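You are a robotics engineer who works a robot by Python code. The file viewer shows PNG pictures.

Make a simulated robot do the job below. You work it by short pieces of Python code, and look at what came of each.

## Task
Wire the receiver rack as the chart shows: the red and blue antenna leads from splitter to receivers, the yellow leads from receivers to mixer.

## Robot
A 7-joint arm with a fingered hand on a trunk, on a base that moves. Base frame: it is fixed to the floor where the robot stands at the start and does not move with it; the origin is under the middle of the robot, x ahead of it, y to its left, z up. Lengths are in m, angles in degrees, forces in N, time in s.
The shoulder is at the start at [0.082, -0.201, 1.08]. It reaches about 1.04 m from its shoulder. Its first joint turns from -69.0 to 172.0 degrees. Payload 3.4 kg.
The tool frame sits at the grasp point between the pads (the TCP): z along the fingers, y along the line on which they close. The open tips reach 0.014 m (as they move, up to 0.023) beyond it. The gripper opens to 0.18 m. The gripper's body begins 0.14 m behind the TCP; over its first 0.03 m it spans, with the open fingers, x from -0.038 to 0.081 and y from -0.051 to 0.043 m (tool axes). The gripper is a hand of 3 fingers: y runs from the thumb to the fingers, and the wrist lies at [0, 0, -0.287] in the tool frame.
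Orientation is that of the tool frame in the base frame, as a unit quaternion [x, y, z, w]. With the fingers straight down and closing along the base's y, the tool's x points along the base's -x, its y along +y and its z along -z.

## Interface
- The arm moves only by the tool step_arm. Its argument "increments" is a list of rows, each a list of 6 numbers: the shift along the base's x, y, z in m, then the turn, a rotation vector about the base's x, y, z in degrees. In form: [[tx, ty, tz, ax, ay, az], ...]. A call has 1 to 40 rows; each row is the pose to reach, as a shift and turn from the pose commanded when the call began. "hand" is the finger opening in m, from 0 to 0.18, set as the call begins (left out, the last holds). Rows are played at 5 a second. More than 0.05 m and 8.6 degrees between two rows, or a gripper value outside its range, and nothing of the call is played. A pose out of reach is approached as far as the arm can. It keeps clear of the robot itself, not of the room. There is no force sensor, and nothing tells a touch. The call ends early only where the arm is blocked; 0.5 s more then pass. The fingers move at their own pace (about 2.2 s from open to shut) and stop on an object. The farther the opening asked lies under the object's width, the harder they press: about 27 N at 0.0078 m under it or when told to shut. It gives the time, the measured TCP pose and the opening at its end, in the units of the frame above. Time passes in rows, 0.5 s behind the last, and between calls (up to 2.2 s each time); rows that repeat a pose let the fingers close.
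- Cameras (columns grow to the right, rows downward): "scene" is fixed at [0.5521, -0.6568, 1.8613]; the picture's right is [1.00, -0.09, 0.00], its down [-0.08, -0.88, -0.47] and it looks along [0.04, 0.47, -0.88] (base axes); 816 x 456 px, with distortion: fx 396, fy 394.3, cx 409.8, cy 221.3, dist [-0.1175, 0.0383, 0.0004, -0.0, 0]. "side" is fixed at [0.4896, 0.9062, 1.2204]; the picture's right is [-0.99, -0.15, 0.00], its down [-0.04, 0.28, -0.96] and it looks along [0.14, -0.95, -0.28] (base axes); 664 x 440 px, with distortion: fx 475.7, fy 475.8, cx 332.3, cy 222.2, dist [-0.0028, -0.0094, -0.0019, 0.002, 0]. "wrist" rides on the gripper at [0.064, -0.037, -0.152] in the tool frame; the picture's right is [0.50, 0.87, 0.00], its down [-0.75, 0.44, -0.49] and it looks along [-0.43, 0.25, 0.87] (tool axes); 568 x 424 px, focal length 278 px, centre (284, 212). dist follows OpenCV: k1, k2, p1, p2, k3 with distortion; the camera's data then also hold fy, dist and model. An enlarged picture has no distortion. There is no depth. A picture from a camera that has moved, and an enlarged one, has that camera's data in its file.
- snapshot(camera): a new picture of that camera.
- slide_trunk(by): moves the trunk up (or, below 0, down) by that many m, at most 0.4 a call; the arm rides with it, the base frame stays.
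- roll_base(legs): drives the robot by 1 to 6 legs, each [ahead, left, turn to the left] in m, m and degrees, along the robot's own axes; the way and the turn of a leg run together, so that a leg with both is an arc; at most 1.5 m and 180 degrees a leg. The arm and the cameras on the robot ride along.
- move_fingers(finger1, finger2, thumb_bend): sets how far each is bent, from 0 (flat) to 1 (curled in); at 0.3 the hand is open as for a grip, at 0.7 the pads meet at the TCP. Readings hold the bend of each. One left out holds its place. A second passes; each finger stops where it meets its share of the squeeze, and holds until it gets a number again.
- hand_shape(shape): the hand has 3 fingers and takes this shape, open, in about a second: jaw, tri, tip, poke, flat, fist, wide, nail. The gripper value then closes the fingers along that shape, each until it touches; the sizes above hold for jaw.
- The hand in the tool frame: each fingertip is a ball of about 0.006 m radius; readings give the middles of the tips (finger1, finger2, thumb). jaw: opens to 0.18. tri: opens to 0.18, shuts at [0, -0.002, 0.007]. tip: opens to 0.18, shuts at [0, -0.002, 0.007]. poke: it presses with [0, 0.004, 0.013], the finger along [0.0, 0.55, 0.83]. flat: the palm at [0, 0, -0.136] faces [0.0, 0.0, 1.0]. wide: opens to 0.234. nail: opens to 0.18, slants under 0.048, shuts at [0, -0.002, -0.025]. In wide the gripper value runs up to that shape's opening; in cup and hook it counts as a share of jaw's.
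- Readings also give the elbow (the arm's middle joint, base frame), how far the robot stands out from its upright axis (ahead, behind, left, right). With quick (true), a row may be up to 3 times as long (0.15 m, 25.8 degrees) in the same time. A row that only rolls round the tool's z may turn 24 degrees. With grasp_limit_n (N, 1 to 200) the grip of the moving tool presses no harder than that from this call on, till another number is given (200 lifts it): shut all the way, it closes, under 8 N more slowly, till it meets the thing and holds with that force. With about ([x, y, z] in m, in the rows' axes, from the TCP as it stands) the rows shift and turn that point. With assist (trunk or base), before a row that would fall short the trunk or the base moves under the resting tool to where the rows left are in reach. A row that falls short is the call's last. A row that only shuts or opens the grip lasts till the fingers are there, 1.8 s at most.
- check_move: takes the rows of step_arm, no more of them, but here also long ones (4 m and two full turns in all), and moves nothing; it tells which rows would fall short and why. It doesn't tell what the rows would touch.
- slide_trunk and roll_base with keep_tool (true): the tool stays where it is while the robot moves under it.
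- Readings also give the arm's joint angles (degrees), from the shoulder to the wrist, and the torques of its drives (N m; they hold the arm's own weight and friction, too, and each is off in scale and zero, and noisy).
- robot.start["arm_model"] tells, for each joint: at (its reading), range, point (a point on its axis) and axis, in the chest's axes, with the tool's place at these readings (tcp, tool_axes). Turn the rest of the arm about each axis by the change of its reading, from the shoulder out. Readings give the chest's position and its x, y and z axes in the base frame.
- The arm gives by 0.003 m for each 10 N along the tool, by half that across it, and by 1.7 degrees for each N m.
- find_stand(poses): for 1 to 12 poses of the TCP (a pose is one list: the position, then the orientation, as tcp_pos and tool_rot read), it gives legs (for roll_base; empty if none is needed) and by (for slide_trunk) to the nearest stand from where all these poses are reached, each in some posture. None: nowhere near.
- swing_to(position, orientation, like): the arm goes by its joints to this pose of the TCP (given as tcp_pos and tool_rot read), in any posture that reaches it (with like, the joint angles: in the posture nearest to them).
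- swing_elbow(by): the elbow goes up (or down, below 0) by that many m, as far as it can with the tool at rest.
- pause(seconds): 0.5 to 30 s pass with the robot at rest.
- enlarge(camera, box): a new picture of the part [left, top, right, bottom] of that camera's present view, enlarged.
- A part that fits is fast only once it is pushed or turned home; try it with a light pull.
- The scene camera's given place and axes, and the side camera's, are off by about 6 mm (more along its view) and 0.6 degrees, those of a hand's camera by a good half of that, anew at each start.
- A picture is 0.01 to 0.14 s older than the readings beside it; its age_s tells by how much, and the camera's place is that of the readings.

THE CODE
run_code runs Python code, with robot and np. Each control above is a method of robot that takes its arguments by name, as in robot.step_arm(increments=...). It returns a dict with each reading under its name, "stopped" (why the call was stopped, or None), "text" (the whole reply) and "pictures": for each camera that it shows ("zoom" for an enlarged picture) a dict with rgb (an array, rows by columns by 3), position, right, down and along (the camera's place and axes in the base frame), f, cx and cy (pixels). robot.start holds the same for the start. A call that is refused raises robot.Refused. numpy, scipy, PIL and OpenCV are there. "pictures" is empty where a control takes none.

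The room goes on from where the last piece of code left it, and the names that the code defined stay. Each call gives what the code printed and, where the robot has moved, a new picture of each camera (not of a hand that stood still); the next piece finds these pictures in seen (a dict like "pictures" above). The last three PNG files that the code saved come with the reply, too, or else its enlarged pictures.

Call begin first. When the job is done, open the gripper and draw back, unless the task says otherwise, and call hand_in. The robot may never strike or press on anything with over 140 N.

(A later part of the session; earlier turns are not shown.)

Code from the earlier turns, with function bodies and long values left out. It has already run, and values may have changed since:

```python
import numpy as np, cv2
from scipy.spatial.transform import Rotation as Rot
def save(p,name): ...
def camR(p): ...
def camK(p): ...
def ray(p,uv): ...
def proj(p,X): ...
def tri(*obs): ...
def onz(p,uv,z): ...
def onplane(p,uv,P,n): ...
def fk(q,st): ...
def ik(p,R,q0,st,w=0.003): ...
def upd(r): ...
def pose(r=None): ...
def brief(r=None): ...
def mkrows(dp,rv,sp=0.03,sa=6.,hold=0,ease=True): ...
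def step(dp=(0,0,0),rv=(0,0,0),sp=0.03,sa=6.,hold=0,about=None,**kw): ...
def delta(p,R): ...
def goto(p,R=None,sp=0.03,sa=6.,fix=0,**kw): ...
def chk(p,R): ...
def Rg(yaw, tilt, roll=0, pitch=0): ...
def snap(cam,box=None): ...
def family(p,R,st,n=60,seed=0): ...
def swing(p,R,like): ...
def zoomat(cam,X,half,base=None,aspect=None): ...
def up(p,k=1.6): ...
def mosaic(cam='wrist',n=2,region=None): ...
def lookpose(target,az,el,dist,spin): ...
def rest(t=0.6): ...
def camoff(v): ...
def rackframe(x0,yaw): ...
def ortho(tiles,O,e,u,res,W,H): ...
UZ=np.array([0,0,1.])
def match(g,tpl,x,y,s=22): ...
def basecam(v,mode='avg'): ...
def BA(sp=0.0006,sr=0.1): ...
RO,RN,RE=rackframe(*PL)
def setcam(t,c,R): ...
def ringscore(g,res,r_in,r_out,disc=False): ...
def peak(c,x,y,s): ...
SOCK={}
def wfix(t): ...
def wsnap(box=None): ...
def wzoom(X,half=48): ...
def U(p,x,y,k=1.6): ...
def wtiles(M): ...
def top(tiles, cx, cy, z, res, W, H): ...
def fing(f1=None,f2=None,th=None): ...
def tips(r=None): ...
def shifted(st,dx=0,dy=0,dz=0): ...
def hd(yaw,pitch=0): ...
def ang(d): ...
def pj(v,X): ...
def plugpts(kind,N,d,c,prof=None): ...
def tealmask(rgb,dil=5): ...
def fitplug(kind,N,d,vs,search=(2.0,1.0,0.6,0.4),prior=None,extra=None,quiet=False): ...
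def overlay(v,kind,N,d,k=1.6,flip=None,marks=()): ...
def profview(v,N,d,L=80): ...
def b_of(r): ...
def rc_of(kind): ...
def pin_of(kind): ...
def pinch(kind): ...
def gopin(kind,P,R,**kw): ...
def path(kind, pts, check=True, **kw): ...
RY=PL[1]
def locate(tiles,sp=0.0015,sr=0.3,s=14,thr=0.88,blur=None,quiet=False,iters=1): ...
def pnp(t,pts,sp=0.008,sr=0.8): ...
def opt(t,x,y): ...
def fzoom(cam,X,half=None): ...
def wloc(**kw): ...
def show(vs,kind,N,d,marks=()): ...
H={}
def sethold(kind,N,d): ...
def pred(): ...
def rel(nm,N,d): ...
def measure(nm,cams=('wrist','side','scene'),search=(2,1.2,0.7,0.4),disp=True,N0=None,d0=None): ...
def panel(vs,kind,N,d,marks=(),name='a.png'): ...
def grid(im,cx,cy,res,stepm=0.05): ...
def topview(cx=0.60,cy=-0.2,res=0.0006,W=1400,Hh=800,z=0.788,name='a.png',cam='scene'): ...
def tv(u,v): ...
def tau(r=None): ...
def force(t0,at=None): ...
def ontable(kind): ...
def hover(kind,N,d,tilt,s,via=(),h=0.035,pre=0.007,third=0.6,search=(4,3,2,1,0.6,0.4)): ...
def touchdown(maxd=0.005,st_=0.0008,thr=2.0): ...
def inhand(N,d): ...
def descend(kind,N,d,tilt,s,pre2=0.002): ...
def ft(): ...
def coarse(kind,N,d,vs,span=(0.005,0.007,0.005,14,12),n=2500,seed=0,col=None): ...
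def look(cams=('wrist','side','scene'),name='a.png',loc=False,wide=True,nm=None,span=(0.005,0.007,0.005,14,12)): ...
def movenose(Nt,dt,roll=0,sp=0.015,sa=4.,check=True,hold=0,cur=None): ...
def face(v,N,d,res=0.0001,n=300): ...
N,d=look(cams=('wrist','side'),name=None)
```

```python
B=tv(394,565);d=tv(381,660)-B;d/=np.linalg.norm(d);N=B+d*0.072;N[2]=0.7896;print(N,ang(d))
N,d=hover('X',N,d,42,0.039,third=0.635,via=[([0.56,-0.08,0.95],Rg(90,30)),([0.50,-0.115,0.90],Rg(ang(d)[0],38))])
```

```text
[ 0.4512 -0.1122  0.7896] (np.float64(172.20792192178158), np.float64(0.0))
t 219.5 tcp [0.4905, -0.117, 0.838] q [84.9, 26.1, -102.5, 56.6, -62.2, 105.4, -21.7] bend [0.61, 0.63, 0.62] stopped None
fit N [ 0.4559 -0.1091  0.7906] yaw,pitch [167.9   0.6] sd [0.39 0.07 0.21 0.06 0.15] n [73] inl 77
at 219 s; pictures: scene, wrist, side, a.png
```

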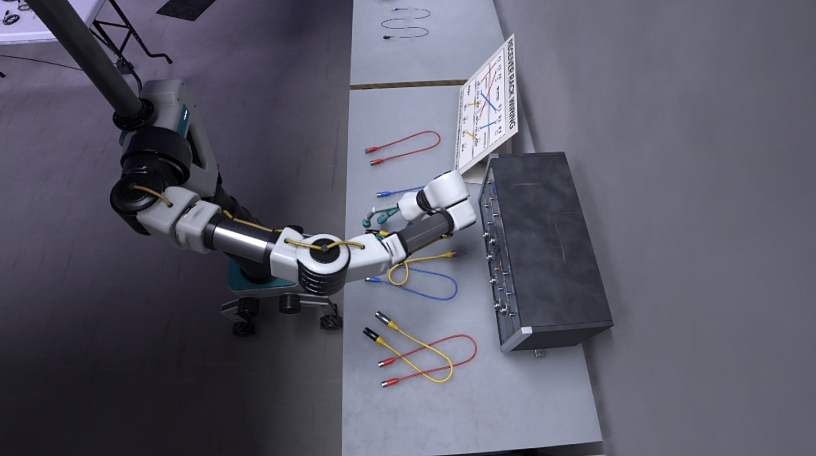

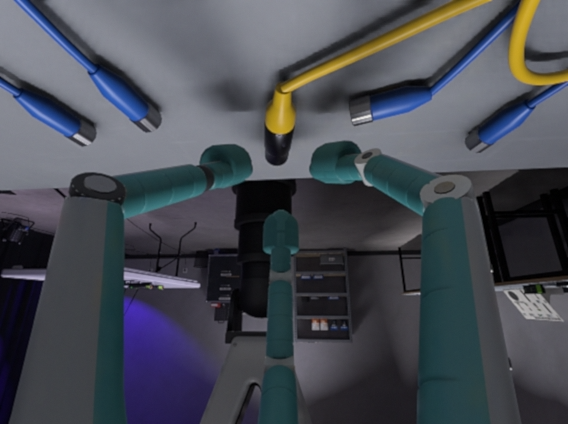

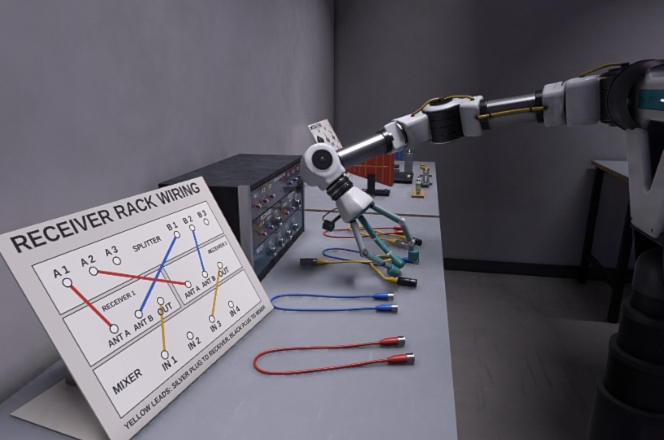

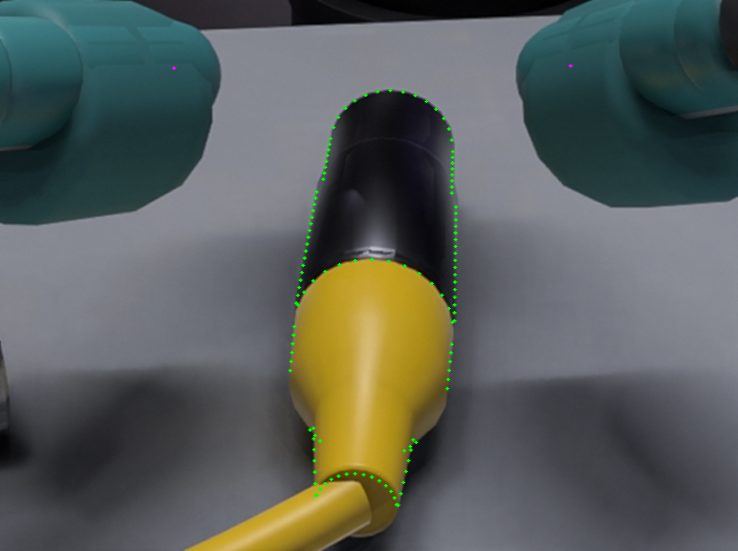

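```python
def grab(kind,N,d,tilt,s,b,pre2=0.002,back=0.001):
    descend(kind,N,d,tilt,s,pre2); step([0,0,back],hold=1); ft()
    fing(b,None,b); rest(0.8); ft(); sethold(kind,N,d)
grab('X',N,d,42,0.039,0.675)
step([0,0,0.02],sp=0.006); rest(); ft()
N,d=look(cams=('wrist','side'))
```

```text
down 2.4 F [-1.1 -0.2  3.1] tips h [ 8.1 29.8  8.4]
  t 226.6 [0.64, 0.63, 0.64] [[17.8, 10.2, 6.8], [-19.2, 11.1, 7.2], [0.5, -19.8, 6.4]] pair 34.6 h [ 8.5 30.2  8.8]
  t 228.6 [0.69, 0.63, 0.62] [[7.6, 3.5, 5.8], [-19.2, 11.1, 7.2], [0.9, -20.8, 5.6]] pair 25.2 h [12.7 29.8  8.5]
  t 230.7 [0.69, 0.63, 0.62] [[7.6, 3.5, 5.8], [-19.2, 11.1, 7.2], [0.0, -21.7, 5.4]] pair 26.3 h [31.8 48.9 28. ]
fit N [ 0.4581 -0.095   0.8098] yaw,pitch [155.4   0.1] sd [0.08 0.07 0.05 0.07 0.08] n [41, 49] inl 80
  tips (s,left,up) f1 [41.2, 12.5, 2.0] f2 [19.3, 10.4, 19.2] th [40.2, -13.6, -1.8] rel tilt 41.1 t 230.7
at 231 s; pictures: scene, wrist, side, a.png
```

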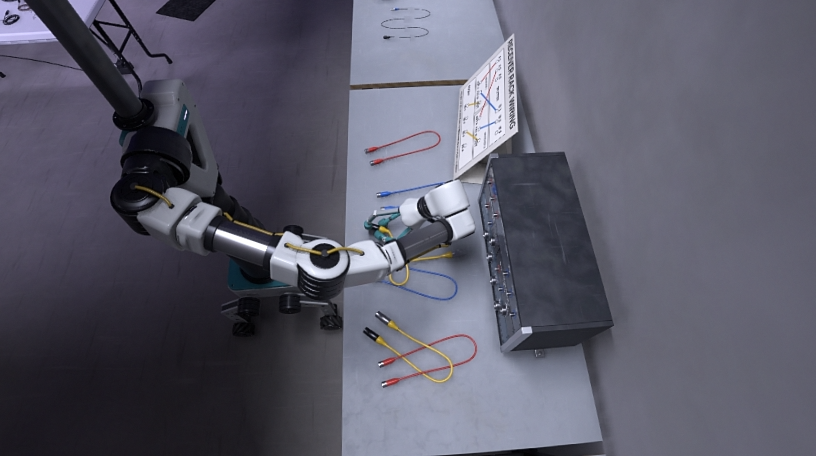

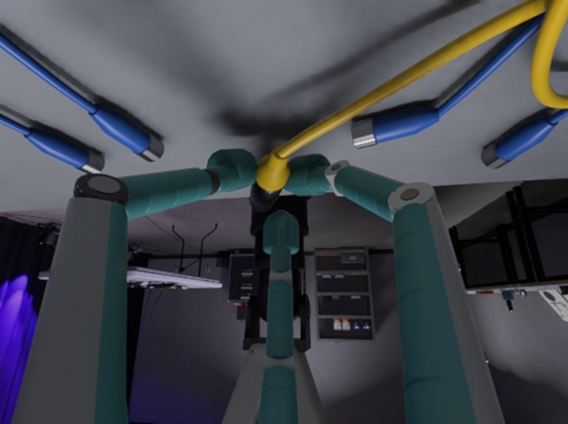

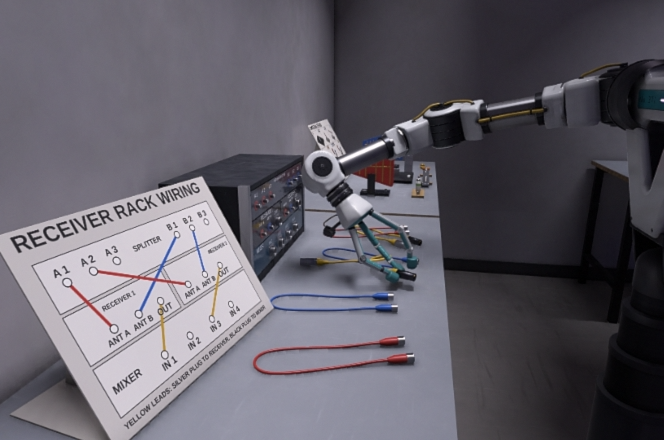

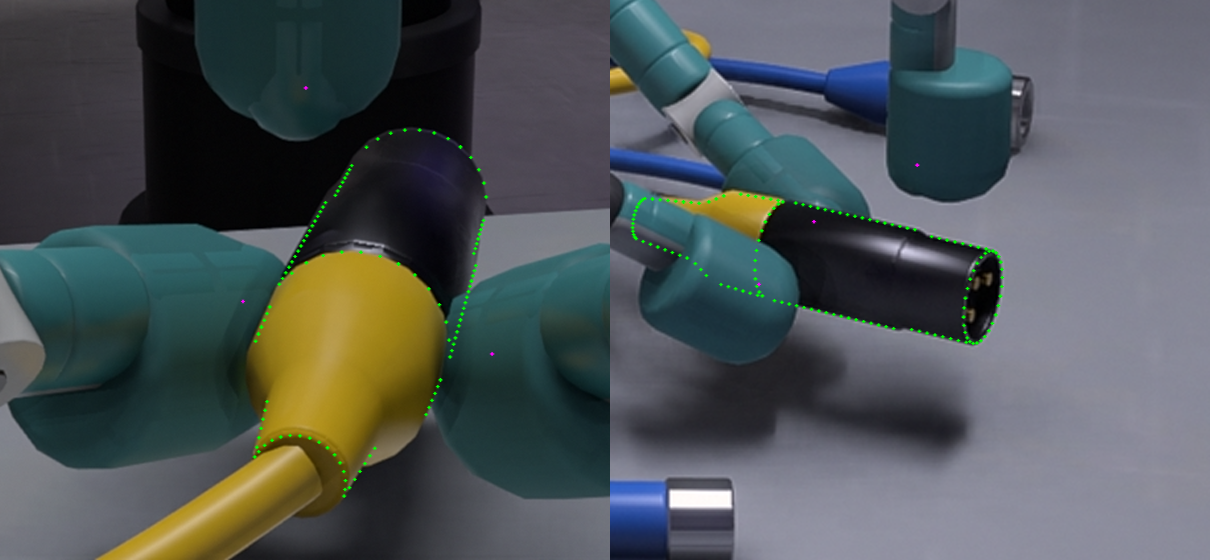

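```python
movenose([0.50,-0.05,0.85],hd(120),sp=0.012,sa=5); movenose([0.60,-0.03,0.86],hd(80),sp=0.012,sa=5); rest(); brief(); ft()
N,d=look(cams=('wrist','side'))
save(cv2.resize(face(H['vs'][1],N,d),None,fx=2,fy=2),'b.png')
```

```text
t 236.9 tcp [0.5862, -0.0682, 0.8712] q [82.9, 49.2, -96.3, 82.8, -53.3, 57.2, 43.9] bend [0.69, 0.63, 0.62] stopped None
  t 236.9 [0.69, 0.63, 0.62] [[7.6, 3.5, 5.8], [-19.2, 11.1, 7.2], [0.0, -21.7, 5.4]] pair 26.3 h [ 83.7 100.8  79.9]
fit N [ 0.599  -0.0318  0.861 ] yaw,pitch [80.5 -0.7] sd [0.06 0.23 0.08 0.07 0.11] n [44, 11] inl 55
  tips (s,left,up) f1 [39.2, 13.4, 2.2] f2 [17.5, 11.1, 19.5] th [38.4, -12.7, -1.6] rel tilt 41.7 t 236.9
at 237 s; pictures: scene, wrist, side, a.png, b.png
```

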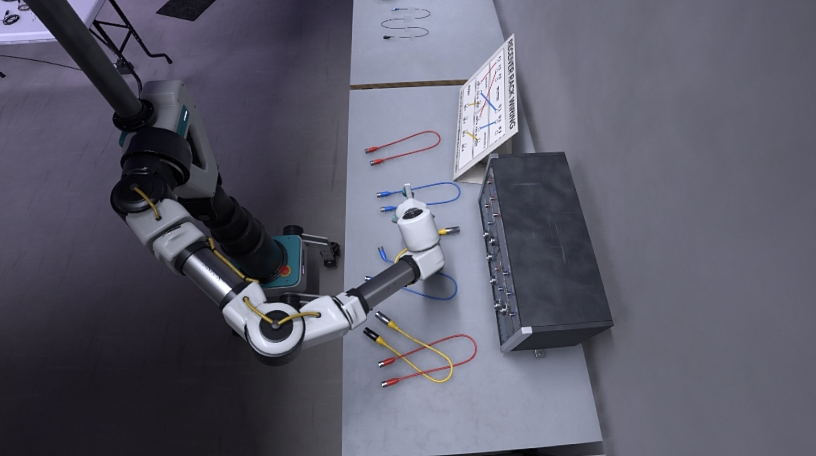

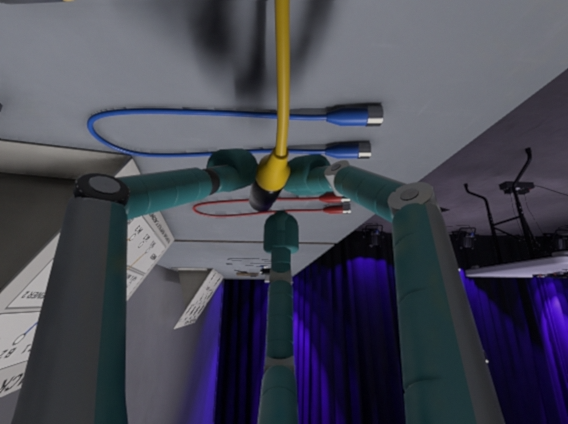

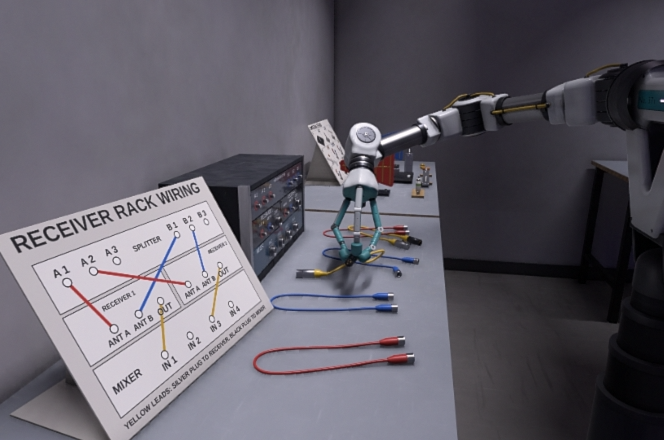

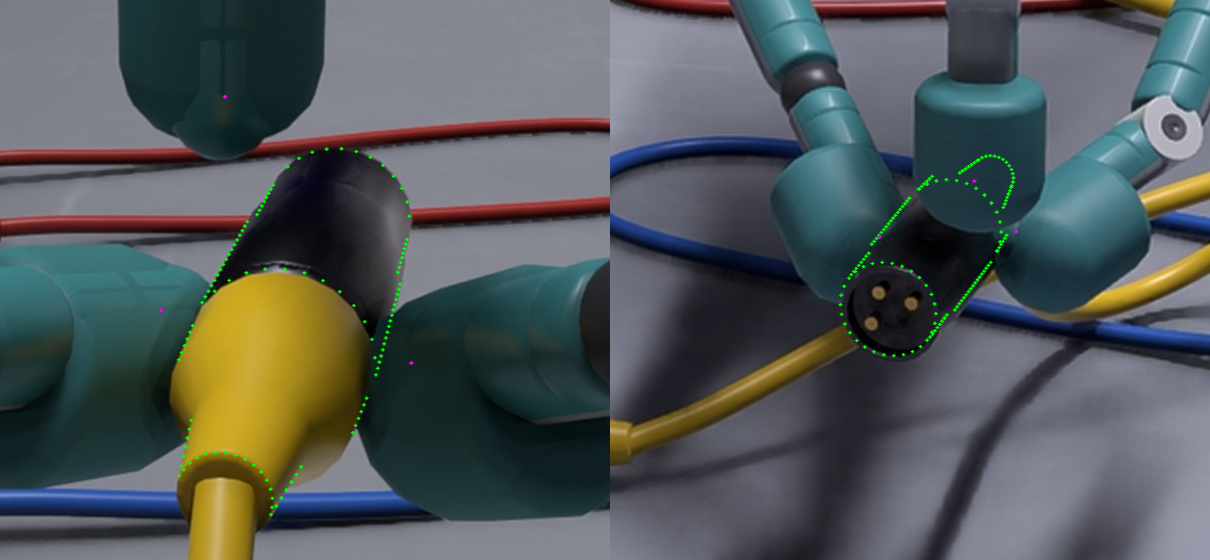

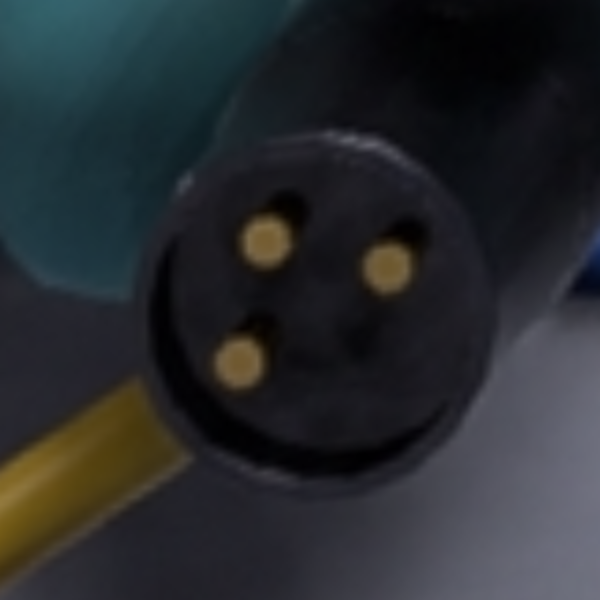

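```python
movenose([0.69,-0.08,0.87],hd(35),sp=0.012,sa=5); brief()
r=movenose(SOCK['I1']-RN*0.045+UZ*0.02,hd(RY),roll=-33,sp=0.012,sa=4); rest(); brief(); ft()
N,d=look(loc=True,nm='I1')
```

```text
t 239.7 tcp [0.6559, -0.096, 0.8793] q [95.6, 53.2, -109.5, 96.2, -85.2, 29.4, 111.8] bend [0.7, 0.63, 0.62] stopped None
t 243.9 tcp [0.7128, -0.1566, 0.8513] q [94.4, 30.3, -105.2, 94.5, -138.4, 79.5, 172.7] bend [0.7, 0.63, 0.62] stopped None
  t 243.9 [0.7, 0.63, 0.62] [[7.6, 3.5, 5.8], [-19.2, 11.1, 7.2], [0.0, -21.7, 5.4]] pair 26.3 h [61.3 77.1 72.3]
locate n 21 corr [-0.13  0.19 -0.3   0.14 -0.1  -0.01] med res mm 0.024
fit N [ 0.7508 -0.1699  0.8452] yaw,pitch [-2.8 -1.2] sd [0.04 0.06 0.05 0.11 0.08] n [26, 53, 39] inl 102
  tips (s,left,up) f1 [39.6, 13.0, -4.7] f2 [18.3, 20.8, 11.5] th [38.7, -10.9, 6.4] rel tilt 43.1 t 243.9
I1 {'right': 1.3, 'up': 19.07, 'gap': 45.53, 'yaw': -0.4, 'pitch': -1.2}
at 244 s; pictures: scene, wrist, side, a.png
```

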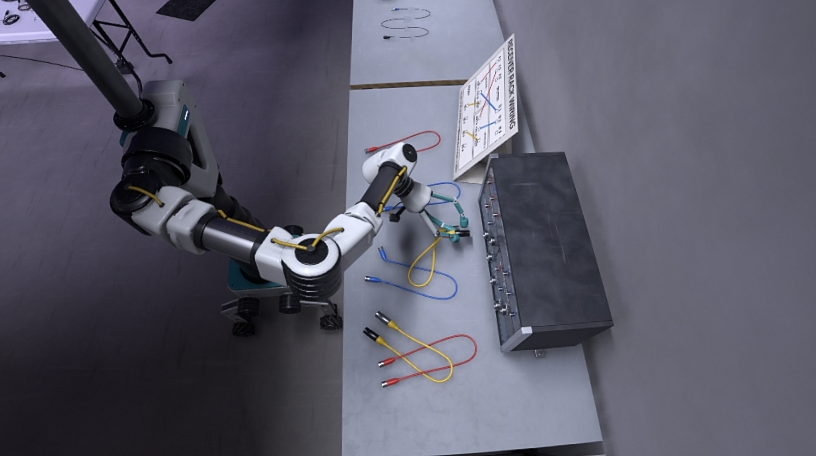

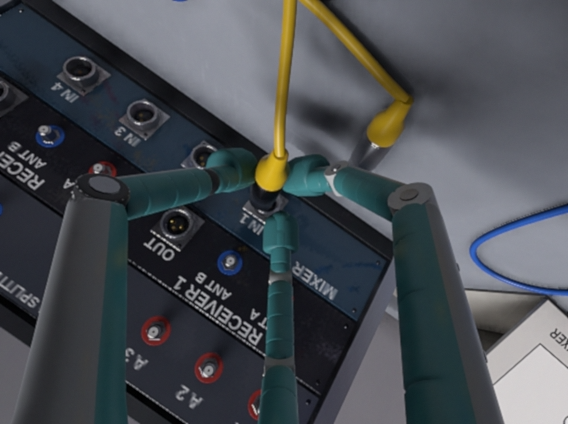

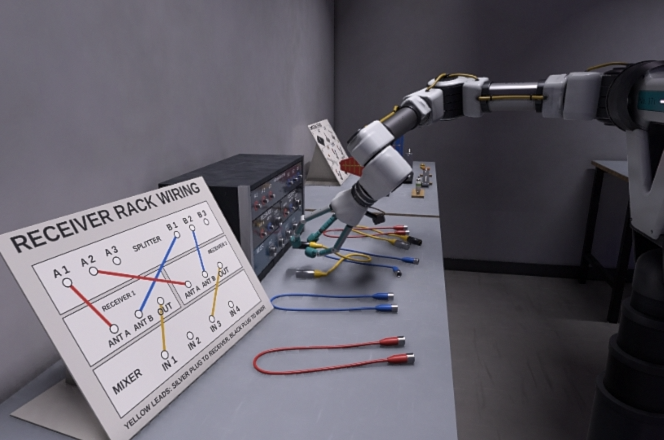

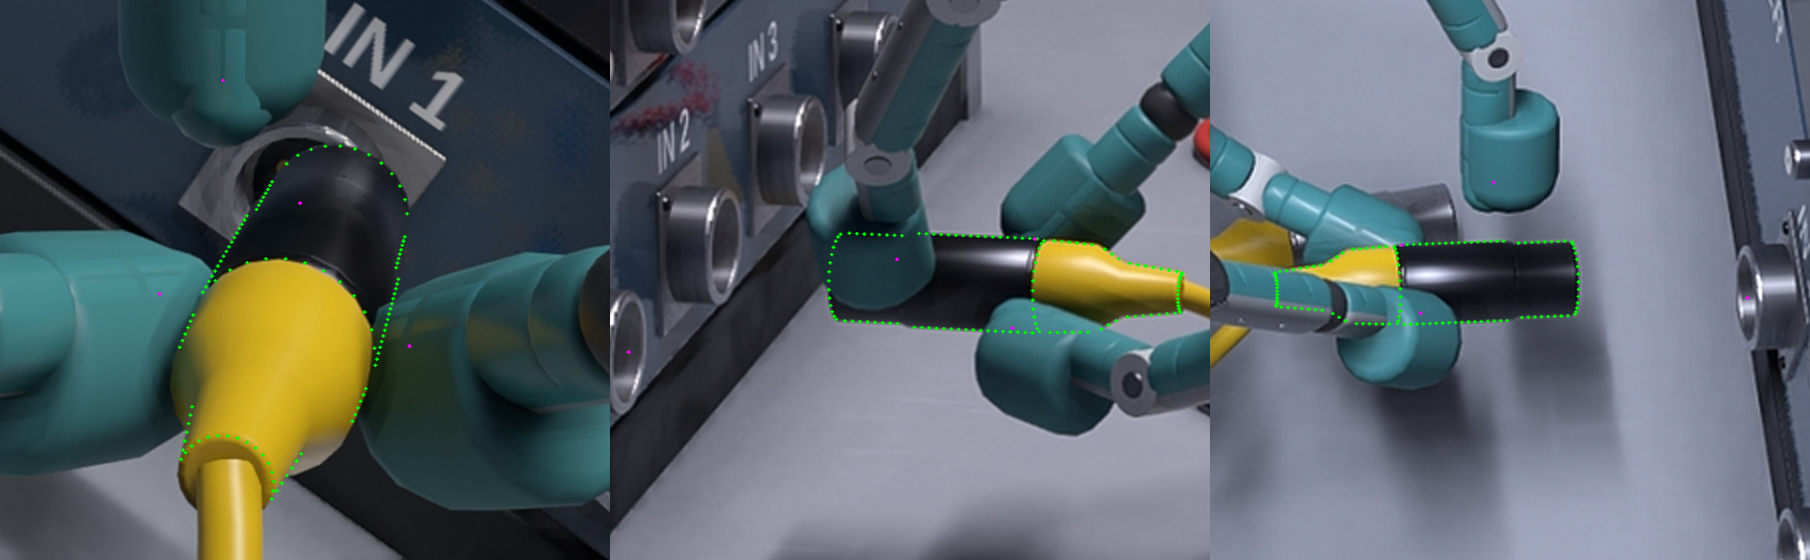

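```python
def align(nm,gap,tol=0.35,n=3,dz=0.,cams=('wrist','side','scene'),name='a.png'):
    for i in range(n):
        movenose(SOCK[nm]-RN*gap+UZ*dz,hd(RY),sp=0.008,sa=2,hold=2,cur=H['last']); rest(0.5)
        N,d=look(cams=cams,loc=True,nm=nm,wide=(i==0),span=(0.002,0.002,0.002,4,4),name=name);e=rel(nm,N,d)
        if np.hypot(e['right'],e['up']-dz*1e3)<tol and abs(e['yaw'])<1.2 and abs(e['pitch'])<1.2: break
    brief();return e
e=align('I1',0.004)
```

```text
locate n 15 corr [ 0.04 -0.27 -0.31  0.01 -0.03  0.03] med res mm 0.031
fit N [ 0.7917 -0.17    0.8267] yaw,pitch [-1.9  0.8] sd [0.05 0.05 0.07 0.08 0.08] n [35, 39, 36] inl 91
  tips (s,left,up) f1 [38.5, 13.8, -5.2] f2 [16.8, 21.2, 10.7] th [38.0, -10.0, 5.9] rel tilt 41.8 t 246.5
I1 {'right': -0.32, 'up': 0.62, 'gap': 4.6, 'yaw': 0.5, 'pitch': 0.8}
locate n 13 corr [ 0.81  0.78  0.23  0.02 -0.06  0.03] med res mm 0.02
fit N [ 0.7919 -0.17    0.8262] yaw,pitch [-1.4  1.2] sd [0.09 0.05 0.07 0.1  0.11] n [27, 25, 31] inl 62
  tips (s,left,up) f1 [40.3, 12.9, -5.4] f2 [18.3, 20.0, 10.1] th [39.8, -11.0, 5.6] rel tilt 40.8 t 247.7
I1 {'right': -0.3, 'up': 0.14, 'gap': 4.48, 'yaw': 1.0, 'pitch': 1.2}
locate n 14 corr [ 0.61  0.14  0.25  0.06 -0.1  -0.05] med res mm 0.029
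fit N [ 0.7933 -0.1699  0.8262] yaw,pitch [-2.9 -0.7] sd [0.05 0.06 0.08 0.07 0.09] n [32, 51, 39] inl 94
  tips (s,left,up) f1 [39.8, 13.2, -4.8] f2 [18.1, 20.6, 11.1] th [39.2, -10.7, 6.1] rel tilt 41.8 t 249.0
I1 {'right': -0.54, 'up': 0.07, 'gap': 3.01, 'yaw': -0.5, 'pitch': -0.7}
t 249.0 tcp [0.7552, -0.1563, 0.8318] q [91.5, 26.8, -103.7, 83.6, -138.2, 75.0, 168.6] bend [0.7, 0.63, 0.62] stopped None
at 249 s; pictures: scene, wrist, side, a.png
```

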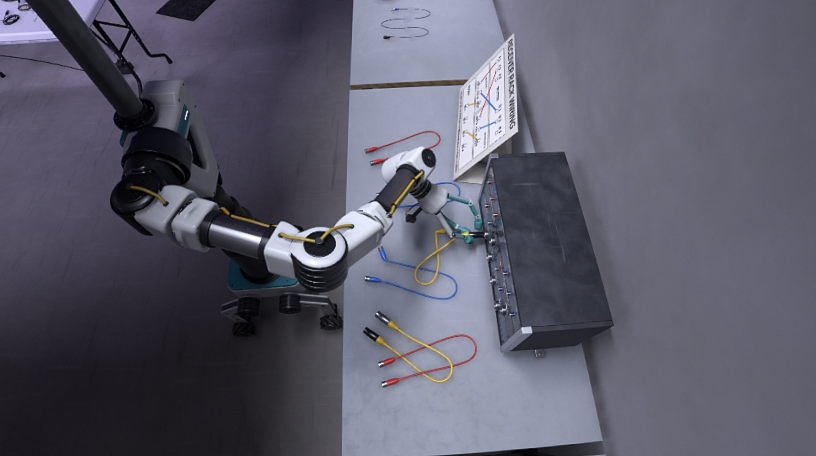

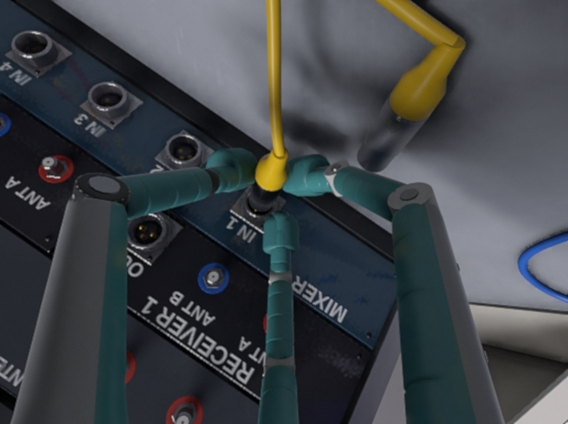

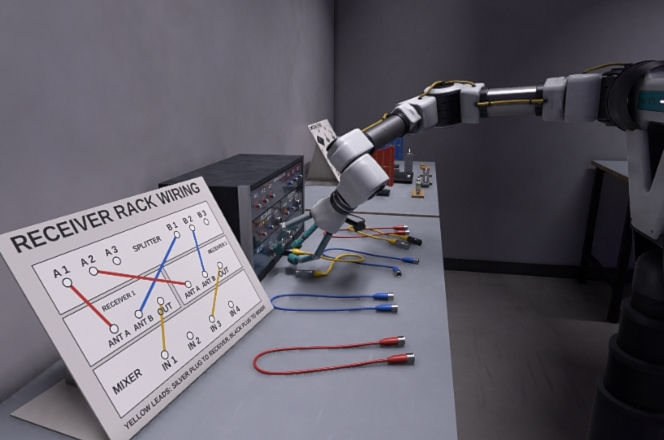

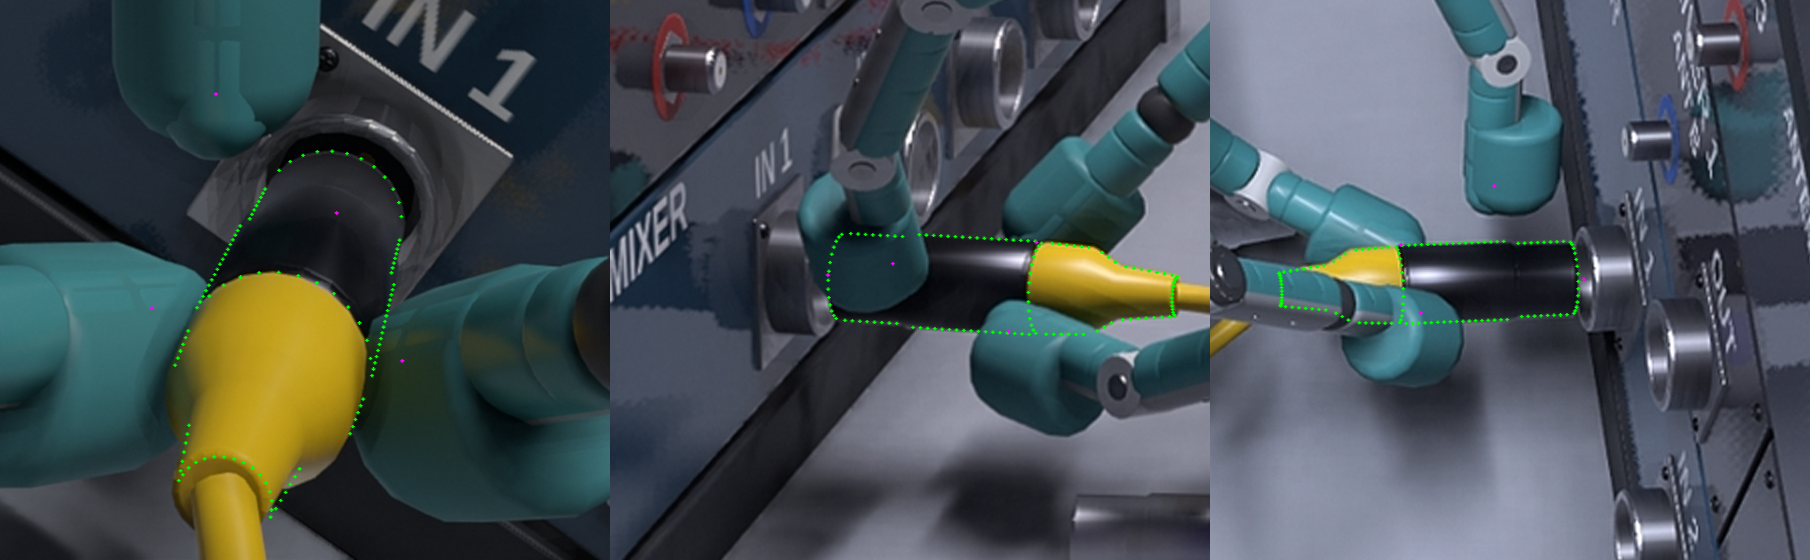

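```python
def push(total,st_=0.0015,fmax=12,first=None,base=None):
    done=0;p0=pose()[0]
    if base is None:
        dp=RN*0.001+(np.zeros(3) if first is None else first);step(dp,hold=1);done+=0.001;H['t0']=tau()
    while done<total-1e-6:
        s=min(st_,total-done);r=step(RN*s,hold=1);done+=s;F=force(H['t0']);Fr=np.array([-F@RN,F@RE,F[2]])
        tp=np.array(r['fingertips'])*1e3
        print('cmd %.1f moved %.1f F(back,right,up)'%(done*1e3,(pose()[0]-p0)@RN*1e3),Fr.round(1),tp[0].round(1),tp[2].round(1))
        if Fr[0]>fmax or r.get('stopped'): break
    return done
push(0.0145,first=RE*0.0004)
N,d=look(loc=True,nm='I1',span=(0.004,0.002,0.002,4,4))
```

```text
cmd 2.5 moved 1.4 F(back,right,up) [0.8 0.  0.8] [7.6 3.5 5.8] [  0.  -21.7   5.4]
cmd 4.0 moved 2.9 F(back,right,up) [ 1.8 -0.1 -0. ] [7.6 3.5 5.8] [  0.  -21.7   5.4]
cmd 5.5 moved 3.3 F(back,right,up) [5.  0.5 1. ] [7.6 1.6 6.7] [  0.  -21.7   5.4]
cmd 7.0 moved 4.2 F(back,right,up) [6.1 0.5 0.3] [7.6 1.6 6.7] [  0.  -21.7   5.4]
cmd 8.5 moved 5.6 F(back,right,up) [8.1 1.  0.7] [9.1 0.9 5.7] [ -0.4 -23.    6.5]
cmd 10.0 moved 7.4 F(back,right,up) [9.4 0.9 0.8] [9.1 0.9 5.7] [ -0.4 -23.    6.5]
cmd 11.5 moved 9.8 F(back,right,up) [ 6.  -0.1  0. ] [9.  0.3 6.6] [ -0.1 -21.9   6.1]
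cmd 13.0 moved 10.2 F(back,right,up) [7.5 0.6 0.3] [9.  0.3 6.6] [ -0.1 -21.9   6.1]
cmd 14.5 moved 11.9 F(back,right,up) [8.7 0.5 0.4] [10.4 -0.2  5.8] [ -0.1 -21.9   6.1]
locate n 12 corr [-0.21 -0.61 -0.62  0.04 -0.08  0.06] med res mm 0.036
fit N [ 0.8077 -0.1734  0.8213] yaw,pitch [-5.  -7.4] sd [0.1  0.11 0.1  0.23 0.17] n [22, 17, 27] inl 52
  tips (s,left,up) f1 [45.2, 11.2, -7.6] f2 [23.1, 23.0, 11.8] th [42.0, -9.3, 4.7] rel tilt 48.1 t 255.6
I1 {'right': 2.36, 'up': -4.77, 'gap': -11.47, 'yaw': -2.6, 'pitch': -7.4}
at 256 s; pictures: scene, wrist, side, a.png
```

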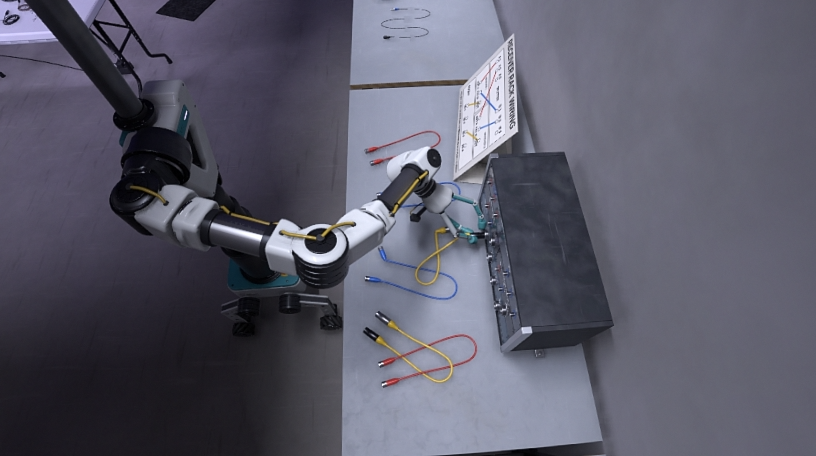

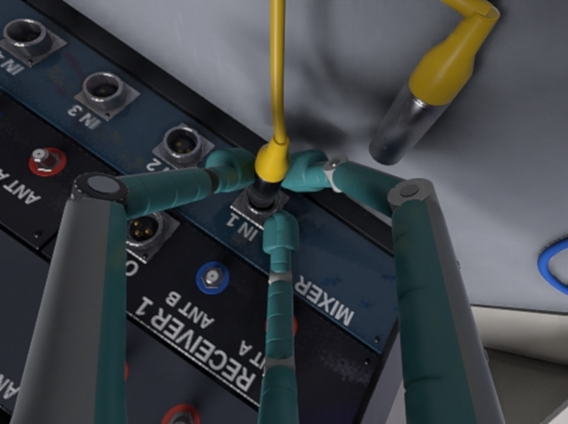

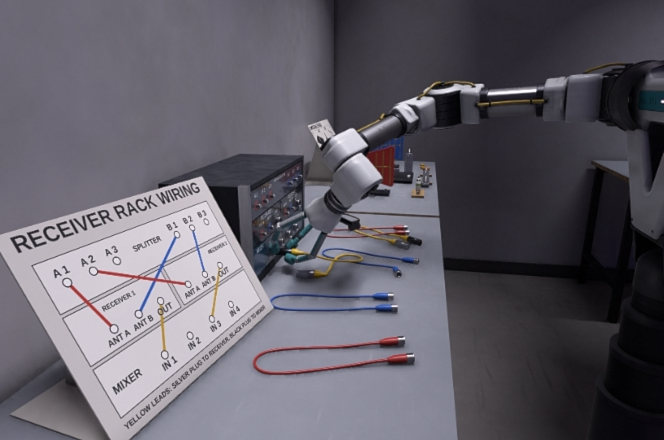

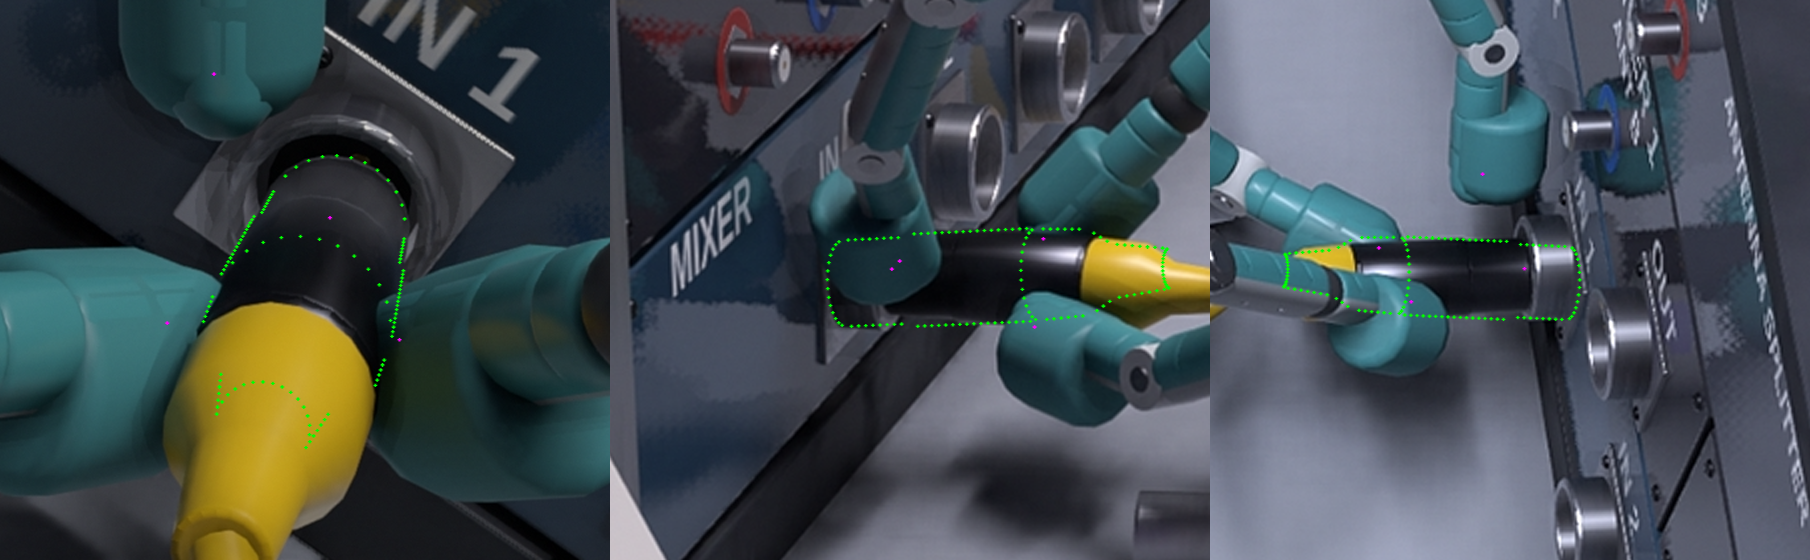

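```python
sethold('X',SOCK['I1']+RN*0.0,hd(RY))
N,d=look(loc=True,nm='I1',span=(0.004,0.002,0.002,5,5))
vs=H['vs']
def crop(v,X,half_mm,out=600):
    ppm=v['f']/np.linalg.norm(np.array(v['position'])-X)/1000;u=pj(v,X)[0];k=out/(2*half_mm*ppm)
    M=np.array([[k,0,out/2-k*(u[0]-.5)],[0,k,out/2-k*(u[1]-.5)]]);im=cv2.warpAffine(np.asarray(v['rgb']),M,(out,out),flags=cv2.INTER_CUBIC)
    im=(255*(im/255.)**0.7).astype(np.uint8)
    return im[::-1,::-1] if v['cam']=='wrist' else im
zw=setcam(wzoom(SOCK['I1'],47),vs[0]['position'],camR(vs[0]))
save(np.hstack([crop(v,SOCK['I1'],22) for v in [zw]+vs[1:]]),'b.png')
```

```text
locate n 12 corr [-0.21 -0.61 -0.62  0.04 -0.08  0.06] med res mm 0.035
fit N [ 0.7964 -0.1716  0.8258] yaw,pitch [-2.2  0.5] sd [0.07 0.06 0.06 0.08 0.08] n [38, 33, 29] inl 84
  tips (s,left,up) f1 [33.9, 12.0, -5.9] f2 [8.8, 22.7, 10.3] th [30.0, -8.7, 5.9] rel tilt 39.8 t 255.6
I1 {'right': 1.03, 'up': -0.31, 'gap': -0.08, 'yaw': 0.2, 'pitch': 0.5}
at 256 s; pictures: a.png, b.png
```

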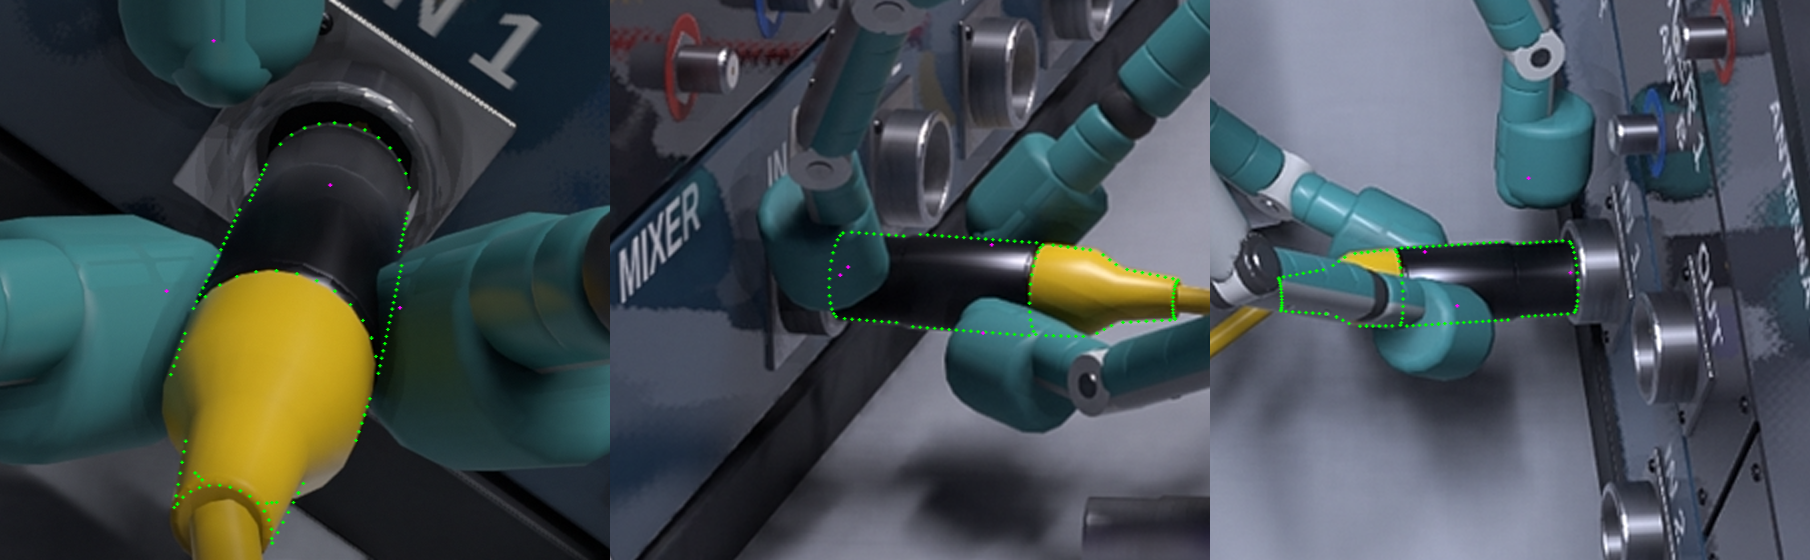

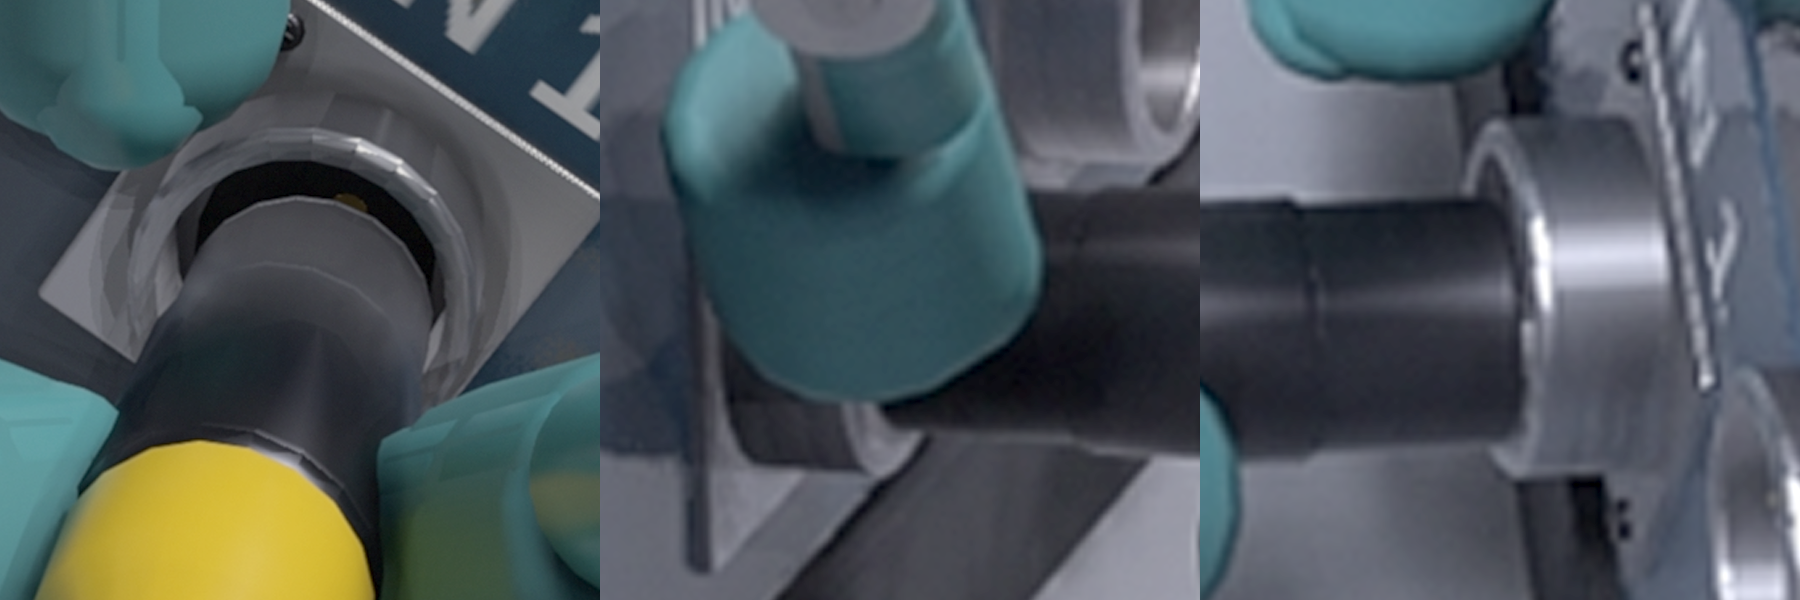

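```python
def quick(nm,cams=('wrist','side','scene'),name='a.png',wide=False,span=(0.003,0.0015,0.0015,3,3)):
    rest(0.5);N,d=look(cams=cams,loc=True,nm=nm,wide=wide,span=span,name=name);return rel(nm,N,d)
def centre(nm,gap=None,tol=0.3,n=4,gain=0.8,**kw):
    e=rel(nm,*H['last'])
    for i in range(n):
        if np.hypot(e['right'],e['up'])<tol: break
        dp=-(RE*e['right']+UZ*e['up'])*1e-3*gain
        if gap is not None: dp+=RN*(e['gap']*1e-3-gap)*0.7
        step(dp,hold=2);e=quick(nm,**kw)
    return e
step(-RN*0.0035,hold=2); sethold('X',SOCK['I1']-RN*0.001+RE*0.001,hd(RY))
e=quick('I1',wide=True)
e=centre('I1',0.001)
```

```text
locate n 12 corr [ 0.18 -0.63 -0.17 -0.09 -0.05 -0.01] med res mm 0.031
fit N [ 0.7965 -0.1716  0.8256] yaw,pitch [-2.4  0.2] sd [0.06 0.07 0.07 0.11 0.08] n [28, 43, 31] inl 83
  tips (s,left,up) f1 [35.3, 11.4, -5.0] f2 [11.3, 21.4, 10.8] th [32.4, -10.0, 6.2] rel tilt 40.3 t 256.8
I1 {'right': 1.03, 'up': -0.47, 'gap': -0.22, 'yaw': -0.0, 'pitch': 0.2}
locate n 12 corr [ 0.01 -0.01 -0.09 -0.02 -0.06  0.02] med res mm 0.03
fit N [ 0.7963 -0.1714  0.8258] yaw,pitch [-3.3 -0.6] sd [0.06 0.05 0.06 0.06 0.07] n [35, 41, 35] inl 86
  tips (s,left,up) f1 [35.2, 11.2, -5.0] f2 [11.6, 21.6, 11.1] th [32.1, -10.1, 6.2] rel tilt 41.4 t 258.0
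I1 {'right': 0.88, 'up': -0.32, 'gap': 0.02, 'yaw': -0.9, 'pitch': -0.6}
locate n 12 corr [-0.35 -0.88  0.77  0.01 -0.09 -0.  ] med res mm 0.031
fit N [ 0.7975 -0.1709  0.8247] yaw,pitch [-4.4  0.2] sd [0.09 0.11 0.19 0.14 0.19] n [18, 14, 42] inl 61
  tips (s,left,up) f1 [35.6, 12.7, -4.4] f2 [12.6, 23.3, 11.2] th [32.6, -8.9, 6.5] rel tilt 41.2 t 259.2
I1 {'right': 0.34, 'up': -1.44, 'gap': -1.21, 'yaw': -2.0, 'pitch': 0.2}
locate n 13 corr [-0.53 -1.06 -0.26  0.05 -0.04 -0.03] med res mm 0.024
fit N [ 0.7963 -0.1713  0.8266] yaw,pitch [-4.3 -2.2] sd [0.1  0.05 0.08 0.07 0.13] n [39, 31, 30] inl 86
  tips (s,left,up) f1 [33.8, 13.5, -3.2] f2 [12.5, 24.0, 12.9] th [32.4, -8.1, 7.4] rel tilt 43.3 t 260.4
I1 {'right': 0.73, 'up': 0.48, 'gap': 0.01, 'yaw': -1.9, 'pitch': -2.2}
locate n 13 corr [-0.35 -0.32  0.54 -0.01 -0.04  0.02] med res mm 0.023
fit N [ 0.7946 -0.173   0.8236] yaw,pitch [-3.9 -2.3] sd [0.08 0.17 0.19 0.19 0.18] n [15, 18, 17] inl 47
  tips (s,left,up) f1 [33.6, 13.7, -3.3] f2 [12.3, 24.0, 12.9] th [32.4, -8.0, 7.3] rel tilt 43.3 t 261.6
I1 {'right': 2.56, 'up': -2.48, 'gap': 1.63, 'yaw': -1.5, 'pitch': -2.3}
at 262 s; pictures: scene, wrist, side, a.png
```

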